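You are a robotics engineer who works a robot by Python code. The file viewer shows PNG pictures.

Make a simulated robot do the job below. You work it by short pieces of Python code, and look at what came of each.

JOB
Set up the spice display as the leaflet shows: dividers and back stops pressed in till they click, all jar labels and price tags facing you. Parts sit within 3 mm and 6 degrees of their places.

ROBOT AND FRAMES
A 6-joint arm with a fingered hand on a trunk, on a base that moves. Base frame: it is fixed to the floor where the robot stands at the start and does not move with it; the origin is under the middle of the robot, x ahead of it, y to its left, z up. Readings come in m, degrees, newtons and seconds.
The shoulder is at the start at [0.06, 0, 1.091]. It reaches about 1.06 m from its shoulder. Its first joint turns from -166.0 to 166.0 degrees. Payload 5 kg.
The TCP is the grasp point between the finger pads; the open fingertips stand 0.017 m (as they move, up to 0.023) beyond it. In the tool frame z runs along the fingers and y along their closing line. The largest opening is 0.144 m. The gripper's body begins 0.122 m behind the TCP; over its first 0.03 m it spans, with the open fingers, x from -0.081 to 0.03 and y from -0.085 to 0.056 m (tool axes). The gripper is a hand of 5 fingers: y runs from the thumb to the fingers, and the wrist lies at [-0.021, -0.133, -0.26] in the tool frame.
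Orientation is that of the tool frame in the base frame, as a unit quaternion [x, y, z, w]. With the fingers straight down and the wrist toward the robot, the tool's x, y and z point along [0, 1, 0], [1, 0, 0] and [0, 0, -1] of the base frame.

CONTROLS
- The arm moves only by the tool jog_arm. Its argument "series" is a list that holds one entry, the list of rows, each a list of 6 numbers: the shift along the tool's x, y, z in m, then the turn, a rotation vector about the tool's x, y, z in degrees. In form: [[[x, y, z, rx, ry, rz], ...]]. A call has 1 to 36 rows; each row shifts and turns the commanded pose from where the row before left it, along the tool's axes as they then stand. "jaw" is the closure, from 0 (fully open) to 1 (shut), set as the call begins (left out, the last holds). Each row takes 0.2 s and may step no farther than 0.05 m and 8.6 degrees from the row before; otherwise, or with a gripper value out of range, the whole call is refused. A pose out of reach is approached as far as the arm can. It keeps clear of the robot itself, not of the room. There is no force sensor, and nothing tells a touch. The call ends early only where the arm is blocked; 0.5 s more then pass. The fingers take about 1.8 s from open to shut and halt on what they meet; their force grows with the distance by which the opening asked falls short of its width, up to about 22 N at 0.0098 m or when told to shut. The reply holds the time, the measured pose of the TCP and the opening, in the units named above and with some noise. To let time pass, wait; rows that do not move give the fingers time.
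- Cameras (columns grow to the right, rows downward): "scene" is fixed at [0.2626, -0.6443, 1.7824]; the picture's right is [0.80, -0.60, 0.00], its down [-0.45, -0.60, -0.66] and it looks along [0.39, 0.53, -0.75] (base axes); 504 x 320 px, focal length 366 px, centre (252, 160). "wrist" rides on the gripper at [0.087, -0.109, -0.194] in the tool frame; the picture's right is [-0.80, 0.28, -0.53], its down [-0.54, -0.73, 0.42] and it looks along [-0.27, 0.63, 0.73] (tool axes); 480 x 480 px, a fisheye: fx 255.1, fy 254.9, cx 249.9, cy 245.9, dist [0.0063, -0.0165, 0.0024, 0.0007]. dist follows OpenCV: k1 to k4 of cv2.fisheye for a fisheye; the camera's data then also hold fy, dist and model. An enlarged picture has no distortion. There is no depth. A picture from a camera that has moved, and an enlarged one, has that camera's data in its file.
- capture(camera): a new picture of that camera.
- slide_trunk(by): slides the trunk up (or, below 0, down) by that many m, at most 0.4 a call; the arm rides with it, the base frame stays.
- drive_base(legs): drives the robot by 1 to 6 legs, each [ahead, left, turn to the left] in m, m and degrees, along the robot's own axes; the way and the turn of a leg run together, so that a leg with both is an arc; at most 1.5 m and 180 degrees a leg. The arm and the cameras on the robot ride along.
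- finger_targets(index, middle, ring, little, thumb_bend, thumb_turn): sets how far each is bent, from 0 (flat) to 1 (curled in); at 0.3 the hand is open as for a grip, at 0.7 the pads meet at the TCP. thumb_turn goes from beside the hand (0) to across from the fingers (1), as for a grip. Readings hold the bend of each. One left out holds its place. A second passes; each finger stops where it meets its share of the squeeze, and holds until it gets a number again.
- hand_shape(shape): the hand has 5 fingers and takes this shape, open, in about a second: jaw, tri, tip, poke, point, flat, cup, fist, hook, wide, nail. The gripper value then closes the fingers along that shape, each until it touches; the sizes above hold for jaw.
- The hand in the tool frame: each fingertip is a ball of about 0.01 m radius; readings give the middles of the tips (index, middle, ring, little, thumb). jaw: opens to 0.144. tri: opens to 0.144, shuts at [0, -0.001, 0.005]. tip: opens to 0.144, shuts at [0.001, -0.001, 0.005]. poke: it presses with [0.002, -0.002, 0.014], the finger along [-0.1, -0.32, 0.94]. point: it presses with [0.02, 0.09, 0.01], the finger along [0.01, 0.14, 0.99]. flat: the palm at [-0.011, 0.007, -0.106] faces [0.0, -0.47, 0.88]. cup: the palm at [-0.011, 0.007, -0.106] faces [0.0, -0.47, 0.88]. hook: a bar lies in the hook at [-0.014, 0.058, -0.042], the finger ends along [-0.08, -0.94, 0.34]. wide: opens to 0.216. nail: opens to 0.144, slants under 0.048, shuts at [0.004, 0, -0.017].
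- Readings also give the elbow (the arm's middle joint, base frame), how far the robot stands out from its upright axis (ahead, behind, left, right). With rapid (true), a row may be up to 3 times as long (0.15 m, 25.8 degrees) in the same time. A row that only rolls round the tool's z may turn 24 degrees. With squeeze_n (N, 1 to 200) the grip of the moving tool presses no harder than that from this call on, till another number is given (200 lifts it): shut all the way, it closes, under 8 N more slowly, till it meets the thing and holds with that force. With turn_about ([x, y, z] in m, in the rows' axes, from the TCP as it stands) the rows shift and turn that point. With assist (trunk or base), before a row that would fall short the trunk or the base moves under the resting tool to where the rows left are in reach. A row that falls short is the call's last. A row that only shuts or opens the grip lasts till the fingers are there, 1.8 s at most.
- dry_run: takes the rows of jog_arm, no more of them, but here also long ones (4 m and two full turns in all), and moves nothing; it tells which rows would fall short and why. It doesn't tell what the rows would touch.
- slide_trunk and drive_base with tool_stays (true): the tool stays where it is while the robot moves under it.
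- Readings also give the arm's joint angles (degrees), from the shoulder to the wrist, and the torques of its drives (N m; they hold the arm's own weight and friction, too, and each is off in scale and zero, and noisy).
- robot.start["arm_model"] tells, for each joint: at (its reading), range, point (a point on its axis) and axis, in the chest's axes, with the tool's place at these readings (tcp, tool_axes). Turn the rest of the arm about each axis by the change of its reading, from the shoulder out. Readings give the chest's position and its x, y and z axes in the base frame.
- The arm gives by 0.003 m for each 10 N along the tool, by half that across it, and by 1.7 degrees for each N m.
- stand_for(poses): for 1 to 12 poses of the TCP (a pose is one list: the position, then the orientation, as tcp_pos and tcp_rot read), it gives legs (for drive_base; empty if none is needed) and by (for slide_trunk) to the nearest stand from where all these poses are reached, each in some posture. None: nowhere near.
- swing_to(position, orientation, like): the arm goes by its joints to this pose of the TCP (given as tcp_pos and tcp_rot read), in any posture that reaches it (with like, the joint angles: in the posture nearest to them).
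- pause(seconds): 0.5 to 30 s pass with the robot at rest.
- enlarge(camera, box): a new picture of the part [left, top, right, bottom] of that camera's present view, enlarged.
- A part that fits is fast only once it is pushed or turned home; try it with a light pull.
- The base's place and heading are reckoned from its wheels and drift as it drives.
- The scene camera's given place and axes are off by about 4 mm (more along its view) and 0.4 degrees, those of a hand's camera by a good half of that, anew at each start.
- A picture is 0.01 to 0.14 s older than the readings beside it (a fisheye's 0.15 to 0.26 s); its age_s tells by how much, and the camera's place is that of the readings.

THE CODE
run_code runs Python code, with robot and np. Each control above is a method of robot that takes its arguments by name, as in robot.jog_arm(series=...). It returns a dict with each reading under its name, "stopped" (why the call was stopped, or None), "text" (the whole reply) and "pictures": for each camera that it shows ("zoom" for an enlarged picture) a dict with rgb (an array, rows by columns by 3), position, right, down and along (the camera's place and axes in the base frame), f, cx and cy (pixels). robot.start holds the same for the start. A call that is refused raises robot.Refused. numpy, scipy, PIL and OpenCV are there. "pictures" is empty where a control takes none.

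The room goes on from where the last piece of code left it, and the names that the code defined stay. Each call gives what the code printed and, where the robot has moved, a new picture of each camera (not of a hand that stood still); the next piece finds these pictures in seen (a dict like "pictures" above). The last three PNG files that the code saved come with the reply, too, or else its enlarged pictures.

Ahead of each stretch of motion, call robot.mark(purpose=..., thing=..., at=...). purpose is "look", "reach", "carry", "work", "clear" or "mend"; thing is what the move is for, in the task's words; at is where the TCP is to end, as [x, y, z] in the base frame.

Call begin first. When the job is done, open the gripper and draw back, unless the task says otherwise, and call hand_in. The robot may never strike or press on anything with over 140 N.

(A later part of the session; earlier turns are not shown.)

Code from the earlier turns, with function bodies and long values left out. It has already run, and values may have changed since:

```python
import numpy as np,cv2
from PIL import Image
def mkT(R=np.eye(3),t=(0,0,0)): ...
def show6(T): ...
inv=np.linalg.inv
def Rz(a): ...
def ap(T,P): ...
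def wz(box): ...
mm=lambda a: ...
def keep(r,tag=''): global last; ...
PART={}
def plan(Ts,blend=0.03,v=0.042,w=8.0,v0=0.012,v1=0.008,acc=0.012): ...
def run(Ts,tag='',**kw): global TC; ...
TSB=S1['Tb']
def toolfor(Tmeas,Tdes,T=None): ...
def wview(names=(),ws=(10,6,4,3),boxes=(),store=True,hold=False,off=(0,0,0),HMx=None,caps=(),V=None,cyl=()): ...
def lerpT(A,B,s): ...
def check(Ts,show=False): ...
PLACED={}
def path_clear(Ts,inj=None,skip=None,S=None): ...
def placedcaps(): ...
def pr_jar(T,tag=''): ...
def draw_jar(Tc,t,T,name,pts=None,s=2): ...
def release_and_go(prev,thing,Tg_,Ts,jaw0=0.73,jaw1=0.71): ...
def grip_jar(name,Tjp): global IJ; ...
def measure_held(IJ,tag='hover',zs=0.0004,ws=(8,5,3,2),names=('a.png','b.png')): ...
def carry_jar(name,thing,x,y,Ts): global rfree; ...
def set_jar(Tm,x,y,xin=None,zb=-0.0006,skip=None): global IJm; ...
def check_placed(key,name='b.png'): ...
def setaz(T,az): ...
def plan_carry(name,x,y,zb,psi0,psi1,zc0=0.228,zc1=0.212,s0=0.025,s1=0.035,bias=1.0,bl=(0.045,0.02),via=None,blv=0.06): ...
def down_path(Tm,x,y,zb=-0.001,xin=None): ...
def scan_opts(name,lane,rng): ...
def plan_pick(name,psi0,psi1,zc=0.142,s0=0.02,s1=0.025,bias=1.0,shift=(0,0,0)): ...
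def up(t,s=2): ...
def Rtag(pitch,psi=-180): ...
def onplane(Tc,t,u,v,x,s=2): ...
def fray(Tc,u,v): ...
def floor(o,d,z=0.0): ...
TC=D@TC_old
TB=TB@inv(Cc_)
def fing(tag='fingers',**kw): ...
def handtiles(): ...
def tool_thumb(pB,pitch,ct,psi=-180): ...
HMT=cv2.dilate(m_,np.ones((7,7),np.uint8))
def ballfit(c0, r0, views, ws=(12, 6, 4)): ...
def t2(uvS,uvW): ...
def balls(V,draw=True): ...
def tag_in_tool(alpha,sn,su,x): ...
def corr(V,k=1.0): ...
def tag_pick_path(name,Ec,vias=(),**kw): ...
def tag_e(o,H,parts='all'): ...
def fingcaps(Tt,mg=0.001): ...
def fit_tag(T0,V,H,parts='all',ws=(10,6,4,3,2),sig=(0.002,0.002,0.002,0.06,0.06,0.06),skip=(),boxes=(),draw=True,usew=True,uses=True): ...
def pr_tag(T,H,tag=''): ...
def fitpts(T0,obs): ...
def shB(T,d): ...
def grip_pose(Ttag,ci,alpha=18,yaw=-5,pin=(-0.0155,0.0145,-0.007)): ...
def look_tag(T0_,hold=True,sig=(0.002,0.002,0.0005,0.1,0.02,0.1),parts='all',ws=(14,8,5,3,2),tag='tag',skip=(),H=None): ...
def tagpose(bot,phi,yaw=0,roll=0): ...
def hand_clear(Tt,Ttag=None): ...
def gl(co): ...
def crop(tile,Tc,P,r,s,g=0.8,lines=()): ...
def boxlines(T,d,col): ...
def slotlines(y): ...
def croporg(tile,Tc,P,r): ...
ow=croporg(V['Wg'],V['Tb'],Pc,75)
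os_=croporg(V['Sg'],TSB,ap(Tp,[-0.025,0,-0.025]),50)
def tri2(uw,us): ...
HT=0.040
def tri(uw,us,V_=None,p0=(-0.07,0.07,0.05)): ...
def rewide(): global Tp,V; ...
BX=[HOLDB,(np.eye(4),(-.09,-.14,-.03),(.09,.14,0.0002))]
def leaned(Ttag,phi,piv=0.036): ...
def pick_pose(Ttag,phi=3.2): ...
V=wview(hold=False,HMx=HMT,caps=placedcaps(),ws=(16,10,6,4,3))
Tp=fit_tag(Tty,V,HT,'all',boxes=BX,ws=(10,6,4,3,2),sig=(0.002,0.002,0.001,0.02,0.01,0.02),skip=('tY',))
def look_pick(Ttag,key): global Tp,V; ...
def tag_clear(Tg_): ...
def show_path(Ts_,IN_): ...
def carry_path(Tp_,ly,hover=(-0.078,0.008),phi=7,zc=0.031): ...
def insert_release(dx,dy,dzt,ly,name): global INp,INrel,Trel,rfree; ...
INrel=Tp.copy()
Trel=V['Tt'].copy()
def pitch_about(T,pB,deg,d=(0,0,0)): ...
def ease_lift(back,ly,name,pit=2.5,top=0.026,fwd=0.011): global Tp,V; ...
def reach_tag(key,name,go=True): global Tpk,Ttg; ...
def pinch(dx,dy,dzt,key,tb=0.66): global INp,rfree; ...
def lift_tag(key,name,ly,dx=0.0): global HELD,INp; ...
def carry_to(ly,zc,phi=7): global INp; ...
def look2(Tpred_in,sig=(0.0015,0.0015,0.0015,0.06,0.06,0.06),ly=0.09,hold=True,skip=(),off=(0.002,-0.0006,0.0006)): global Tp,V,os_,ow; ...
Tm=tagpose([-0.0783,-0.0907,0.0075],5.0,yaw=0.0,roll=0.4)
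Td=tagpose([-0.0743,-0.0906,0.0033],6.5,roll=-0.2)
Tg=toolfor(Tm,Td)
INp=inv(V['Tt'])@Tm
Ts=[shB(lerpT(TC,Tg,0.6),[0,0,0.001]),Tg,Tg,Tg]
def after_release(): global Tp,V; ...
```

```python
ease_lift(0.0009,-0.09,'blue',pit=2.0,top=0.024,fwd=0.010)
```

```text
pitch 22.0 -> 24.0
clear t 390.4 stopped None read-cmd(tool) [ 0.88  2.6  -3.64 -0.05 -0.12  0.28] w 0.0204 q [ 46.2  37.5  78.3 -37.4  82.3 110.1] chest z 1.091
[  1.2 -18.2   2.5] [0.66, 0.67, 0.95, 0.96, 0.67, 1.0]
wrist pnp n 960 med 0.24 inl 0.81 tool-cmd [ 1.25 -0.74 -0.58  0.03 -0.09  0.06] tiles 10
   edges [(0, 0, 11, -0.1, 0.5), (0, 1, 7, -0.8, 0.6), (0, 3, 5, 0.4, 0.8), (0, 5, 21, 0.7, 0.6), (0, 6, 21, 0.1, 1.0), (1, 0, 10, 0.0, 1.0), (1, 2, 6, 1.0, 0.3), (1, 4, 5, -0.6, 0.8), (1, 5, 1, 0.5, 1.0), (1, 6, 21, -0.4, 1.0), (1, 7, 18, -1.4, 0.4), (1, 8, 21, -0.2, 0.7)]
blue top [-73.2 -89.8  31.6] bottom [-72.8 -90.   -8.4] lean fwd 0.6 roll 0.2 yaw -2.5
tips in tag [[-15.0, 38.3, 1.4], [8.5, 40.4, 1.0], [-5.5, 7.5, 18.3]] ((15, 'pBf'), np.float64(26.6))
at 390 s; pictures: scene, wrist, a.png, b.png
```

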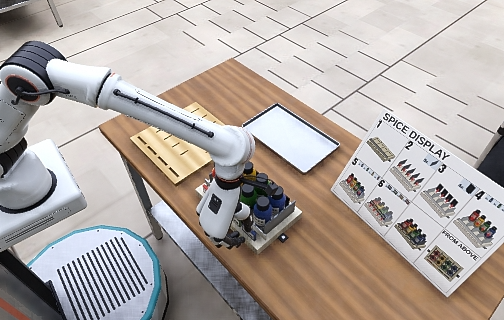

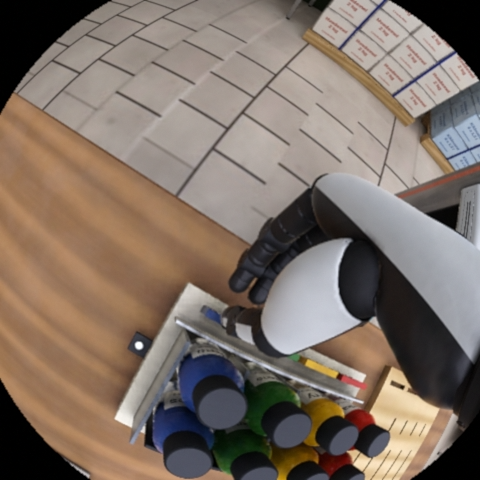

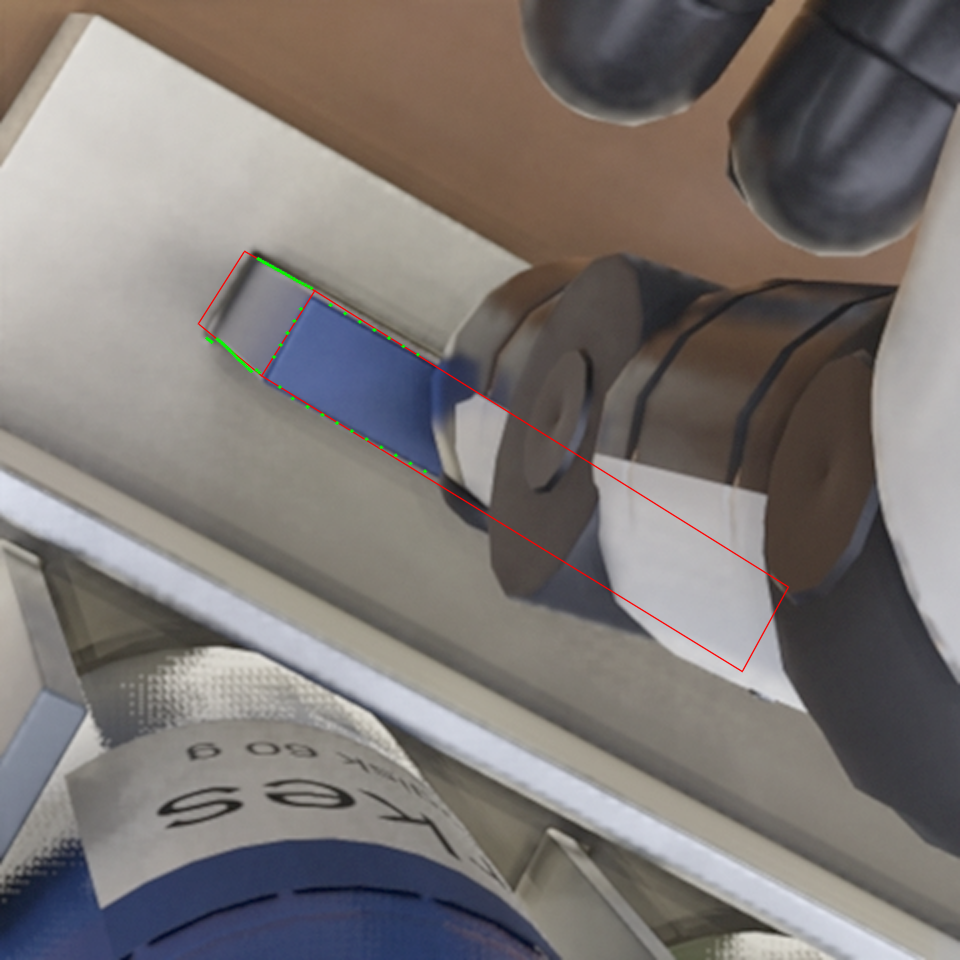

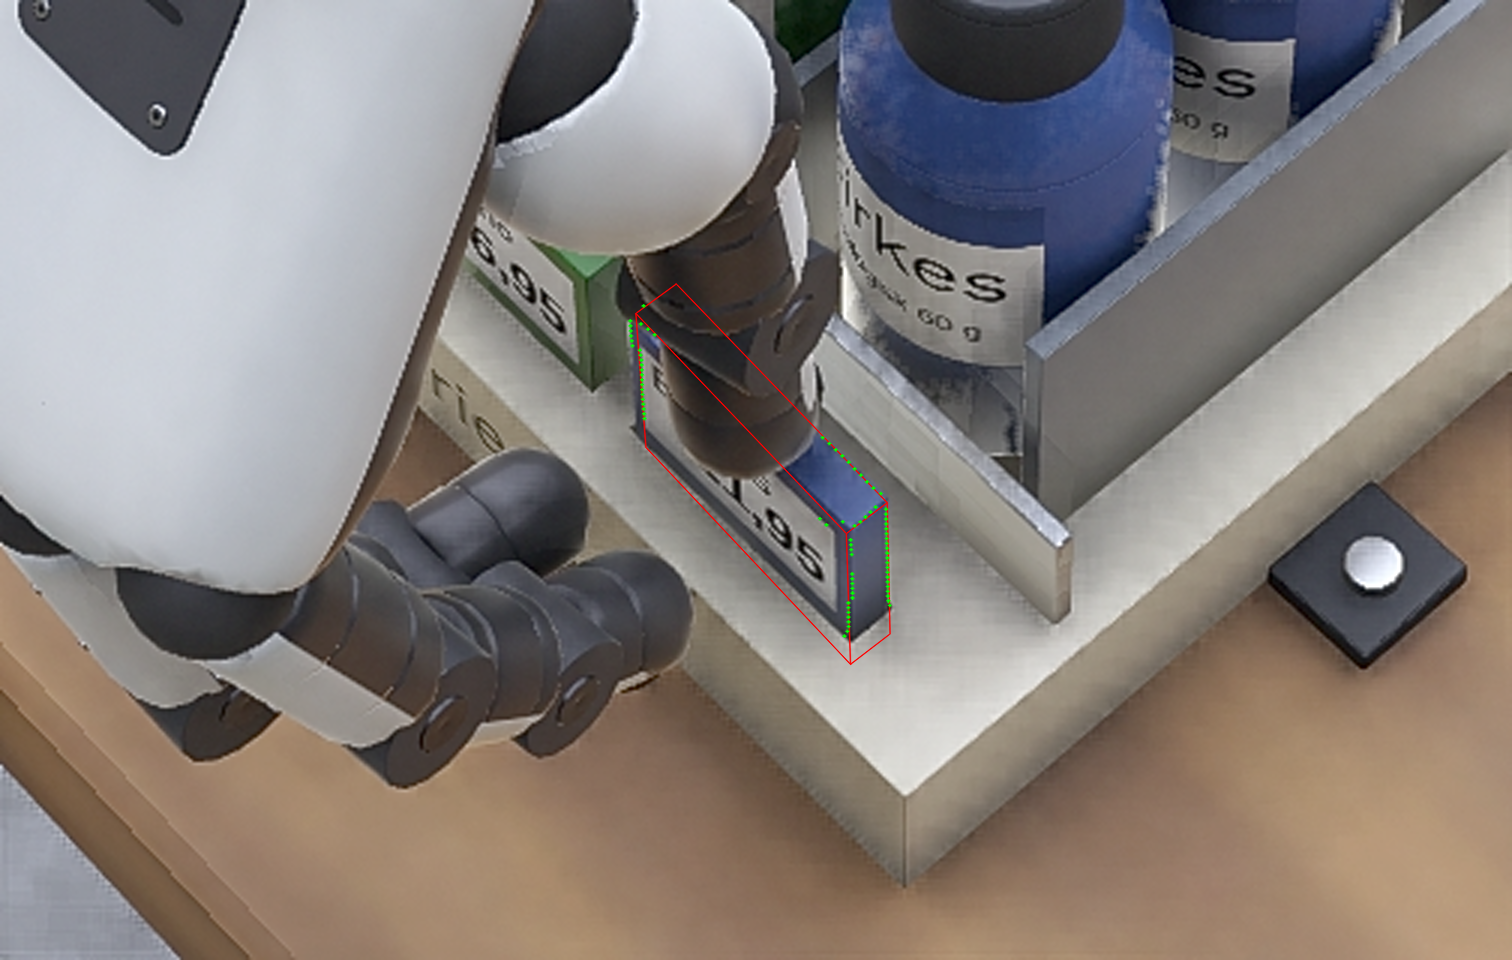

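```python
PART['T4']=(mkT(Rz(90),[-0.074,-0.09,0.0315]),(0.05,0.008,0.040))
p0=(inv(TB)@TC)[:3,3];pe=np.array([-0.185,0.07,0.165])
Tend=shB(TC,pe-p0);TA=shB(TC,[-0.030,0.008,0.020]);TB_=shB(TC,[-0.066,0.045,0.056])
Ts=plan([TC,TA,TB_,Tend],blend=0.02,v=0.036,v0=0.012,v1=0.010,acc=0.012)+[Tend]*2
print([mm((inv(TB)@T)[:3,3]).round(0).tolist() for T in Ts])
k=next(i for i,T in enumerate(Ts) if (inv(TB)@T)[0,3]<p0[0]-0.05)+1;print(k)
path_clear(Ts[k-1:])
if check(Ts):
    robot.mark(purpose='clear',thing='spice display',at=Tend[:3,3].tolist())
    run(Ts[:k],'retreat');run(Ts[k:],'retreat',jaw=0.0)
    print(last['width'],last['bend'])
```

```text
[[-109.0, -90.0, 50.0], [-125.0, -85.0, 62.0], [-143.0, -71.0, 78.0], [-162.0, -50.0, 97.0], [-170.0, -21.0, 115.0], [-174.0, 7.0, 130.0], [-178.0, 30.0, 143.0], [-181.0, 48.0, 153.0], [-184.0, 62.0, 160.0], [-185.0, 70.0, 165.0], [-185.0, 70.0, 165.0], [-185.0, 70.0, 165.0]]
4
 hand 29T4 79pGf 92pGf 98pYf 105pYf 113pYf 118pRf 119pRf 119pRf
rows 12 end [ 42.   3. 109. -39.  88. 111.] max step [1. 5. 5. 0. 1. 1.] min|j5| 81.0 elbow 78.0 109.0 err 0.0
every row is in reach
retreat t 391.8 stopped None read-cmd(tool) [ 0.24  1.27 -4.85 -0.06  0.03  0.25] w 0.0206 q [ 48.5  23.   92.8 -37.3  81.6 108.4] chest z 1.0909
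retreat t 394.3 stopped None read-cmd(tool) [-0.94  1.01 -0.73 -0.06  0.03  0.25] w 0.1378 q [ 42.1   3.2 108.8 -38.8  88.1 110.9] chest z 1.0906
0.1378 [0.3, 0.3, 0.95, 0.96, 0.32, 0.97]
at 394 s; pictures: scene, wrist
```

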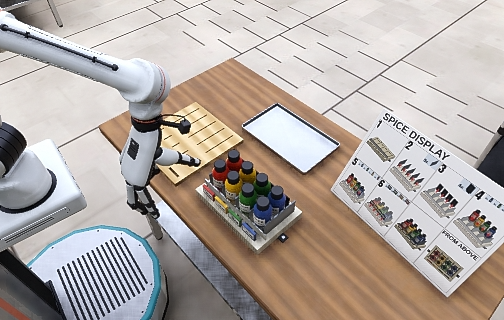

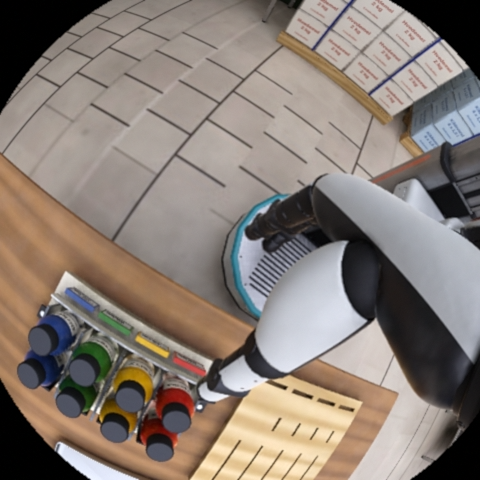

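```python
for k_ in PLACED: check_placed(k_,'tmp.png')
V=wview(hold=True,HMx=HMT,caps=placedcaps()+fingcaps(inv(TB)@TC,0.006),ws=(14,10,6,4,3),off=(0.001,-0.0006,0))
for n_,y_ in zip(('T1','T2','T3','T4'),(0.09,0.03,-0.03,-0.09)):
    V.pop('Wg',None);V.pop('Sg',None)
    Tq=fit_tag(tagpose([-0.074,y_,-0.0085],0),V,HT,'all',boxes=BX,ws=(3,2),sig=(0.002,0.002,0.002,0.05,0.05,0.05),skip=(n_,),draw=False);pr_tag(Tq,HT,n_)
A=robot.enlarge(camera='scene',box=[180,145,320,258])['pictures']['zoom']['rgb']
Image.fromarray(A).resize((1512,960),Image.LANCZOS).save('a.png')
Wv=wz([15,265,225,475])['rgb'];Image.fromarray(Wv).resize((1200,1200),Image.LANCZOS).save('b.png')
Lf=robot.enlarge(camera='scene',box=[385,195,490,285])['pictures']['zoom']['rgb'];Image.fromarray(Lf).resize((1512,960),Image.LANCZOS).save('c.png')
import os;os.remove('tmp.png')
```

```text
placed Gb top [ 30.5 -30.4 112. ] bottom [ 30.5 -30.3   0. ] label az 179.0 tilt 0.03
placed Rb top [ 30.1  89.9 112. ] bottom [30.1 89.9  0. ] label az 180.2 tilt 0.00
placed Yb top [ 30.4  30.5 112. ] bottom [30.4 30.6  0. ] label az 180.2 tilt 0.02
placed Bb top [ 29.7 -89.8 112. ] bottom [ 29.8 -89.7   0. ] label az 180.9 tilt 0.04
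placed Rf top [-23.5  88.6 112. ] bottom [-23.6  88.9  -0. ] label az 180.0 tilt 0.13
placed Yf top [-23.6  30.  112. ] bottom [-23.6  30.2  -0. ] label az 181.1 tilt 0.11
placed Gf top [-23.2 -30.6 112. ] bottom [-23.1 -30.4  -0. ] label az 179.8 tilt 0.12
placed Bf top [-23.3 -90.6 112. ] bottom [-23.1 -90.4  -0. ] label az 179.8 tilt 0.13
wrist pnp n 1776 med 0.38 inl 0.92 tool-cmd [ 0.39 -1.38  0.09 -0.06 -0.06  0.07] tiles 11
   edges [(0, 0, 31, -0.3, 1.0), (0, 2, 30, -0.7, 0.8), (0, 4, 5, 0.8, 0.8), (0, 6, 22, -0.5, 0.9), (0, 7, 22, 0.6, 0.9), (0, 8, 12, -0.5, 0.8), (1, 0, 33, -0.2, 1.0), (1, 2, 33, -0.2, 1.0), (1, 4, 5, -0.2, 1.0), (1, 5, 5, 0.9, 0.8), (1, 6, 9, -0.7, 1.0), (1, 7, 19, -0.1, 0.9), (1, 8, 21, 0.0, 1.0)]
T1 top [-73.4  89.9  31.4] bottom [-74.6  88.9  -8.6] lean fwd -1.6 roll 1.4 yaw -0.5
   edges [(0, 0, 33, -0.4, 1.0), (0, 2, 33, -0.4, 1.0), (0, 4, 5, -0.1, 1.0), (0, 5, 5, -0.3, 1.0), (0, 6, 21, -0.7, 1.0), (0, 7, 22, 0.6, 0.7), (0, 8, 21, -0.2, 0.8), (1, 0, 33, -0.1, 1.0), (1, 2, 33, -0.2, 1.0), (1, 4, 5, -0.1, 1.0), (1, 5, 5, 0.3, 1.0), (1, 6, 11, -0.9, 0.7), (1, 7, 21, -0.0, 1.0), (1, 8, 21, -0.1, 1.0)]
T2 top [-74.1  30.4  31.5] bottom [-74.5  30.   -8.4] lean fwd -0.7 roll 0.4 yaw -0.1
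   edges [(0, 0, 33, -0.3, 1.0), (0, 2, 33, -0.3, 1.0), (0, 3, 5, 2.2, 0.0), (0, 5, 5, -1.2, 0.2), (0, 6, 21, -0.5, 0.8), (0, 7, 21, -1.4, 0.1), (0, 8, 21, 0.2, 0.9), (1, 0, 33, -0.3, 1.0), (1, 2, 33, -0.3, 1.0), (1, 4, 5, 0.1, 1.0), (1, 5, 5, 0.1, 1.0), (1, 6, 12, -0.5, 1.0), (1, 7, 21, -0.0, 1.0), (1, 8, 19, -0.6, 0.6)]
T3 top [-73.8 -29.9  31.2] bottom [-74.4 -30.5  -8.8] lean fwd -0.9 roll 0.8 yaw -0.4
   edges [(0, 0, 33, -0.4, 1.0), (0, 2, 33, -0.4, 1.0), (0, 3, 5, 0.8, 1.0), (0, 5, 5, -0.1, 1.0), (0, 6, 21, -0.3, 0.9), (0, 7, 21, -0.6, 0.7), (0, 8, 20, 0.4, 0.6), (1, 0, 33, -0.4, 1.0), (1, 2, 33, -0.4, 1.0), (1, 4, 5, -0.2, 1.0), (1, 5, 5, -0.4, 1.0), (1, 6, 21, -0.2, 1.0), (1, 7, 21, 0.2, 0.7), (1, 8, 21, -0.8, 0.9)]
T4 top [-73.7 -89.6  31.8] bottom [-74.2 -89.8  -8.2] lean fwd -0.6 roll 0.2 yaw -0.1
at 394 s; pictures: a.png, b.png, c.png
```

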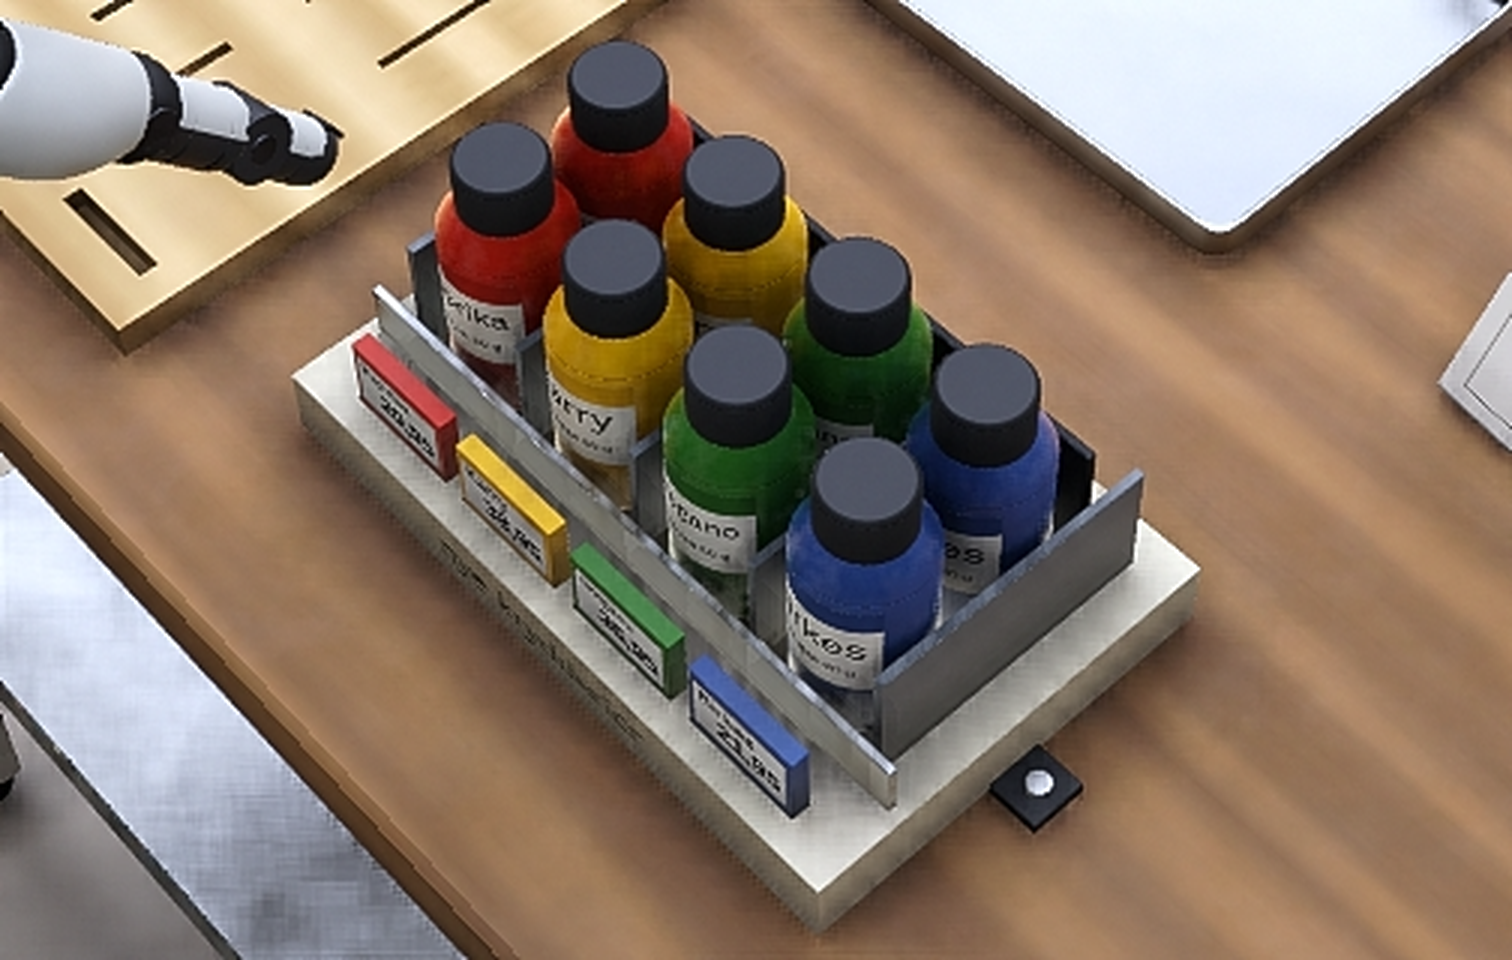

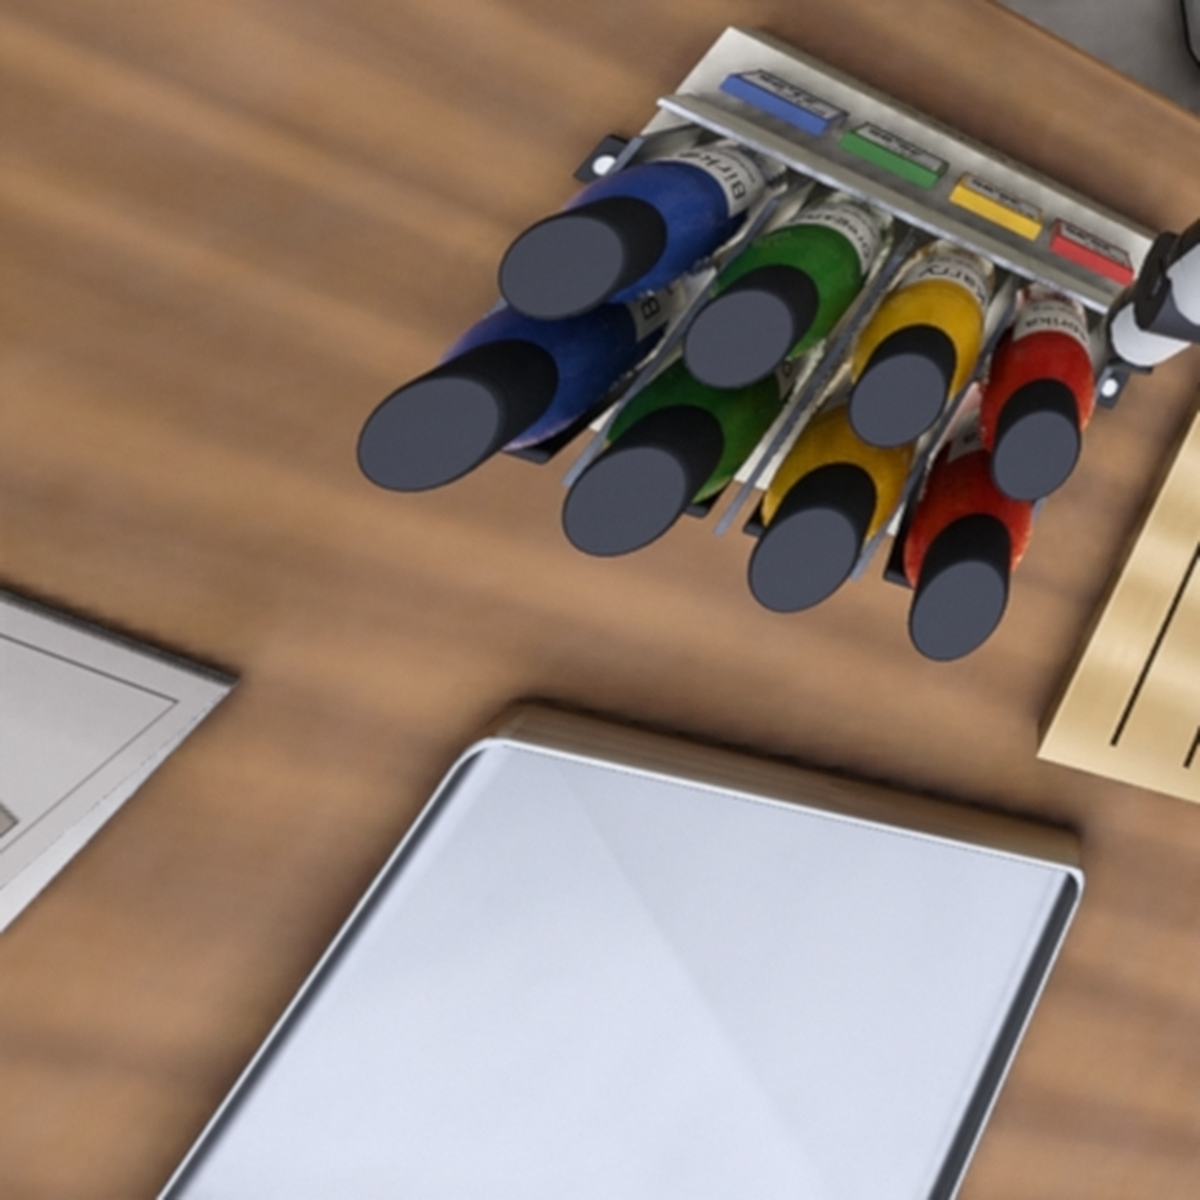

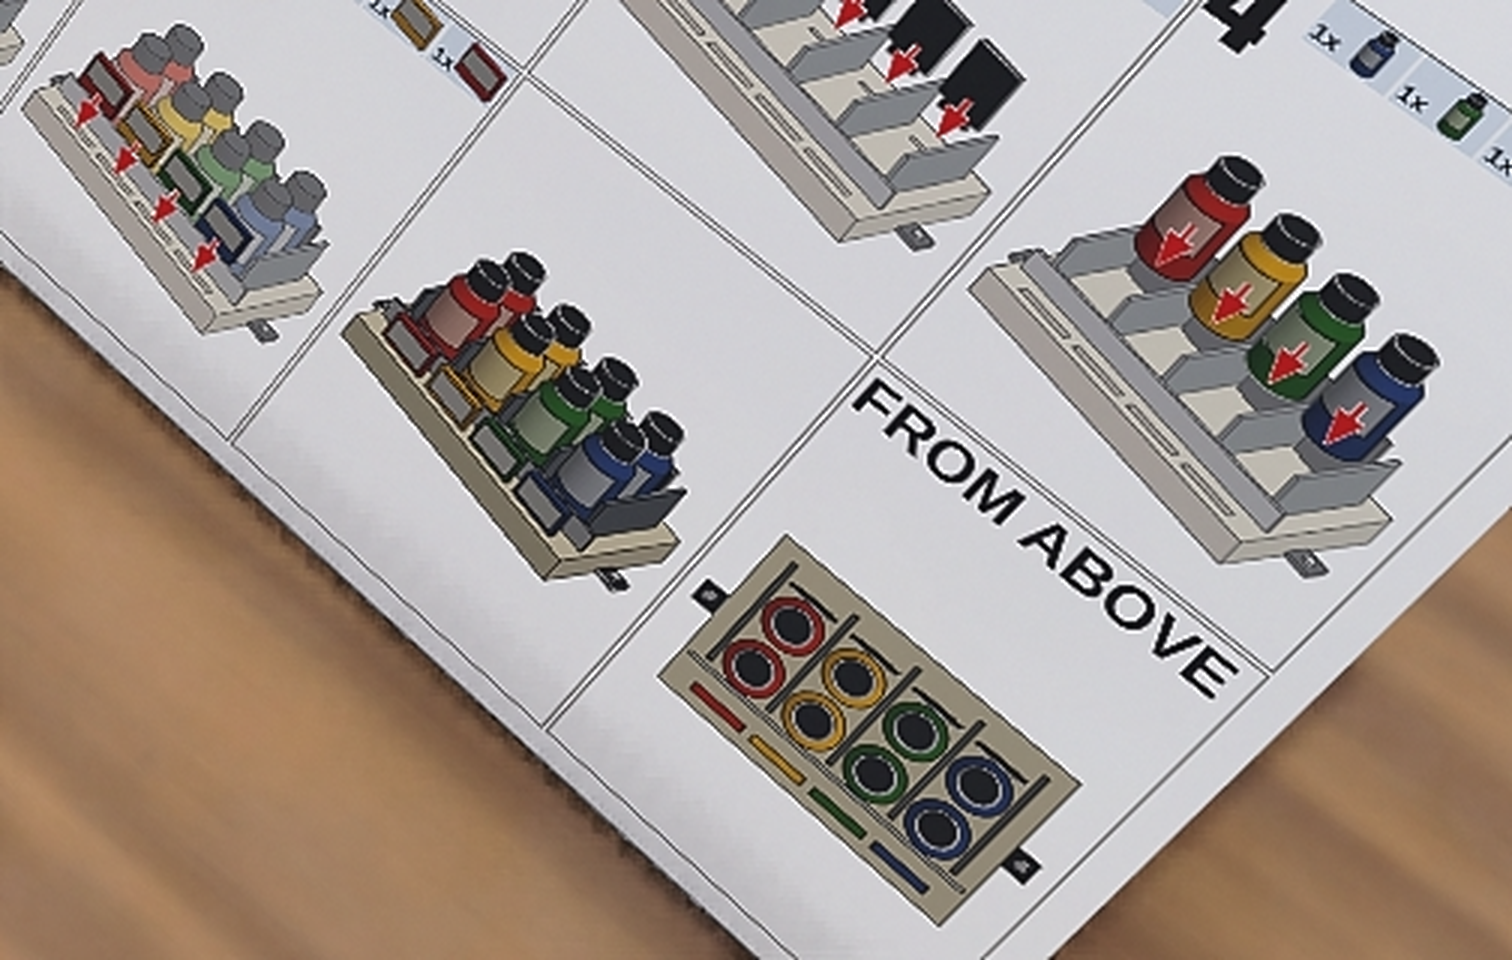

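Request:
hand_in()

```text
Handed in.
```

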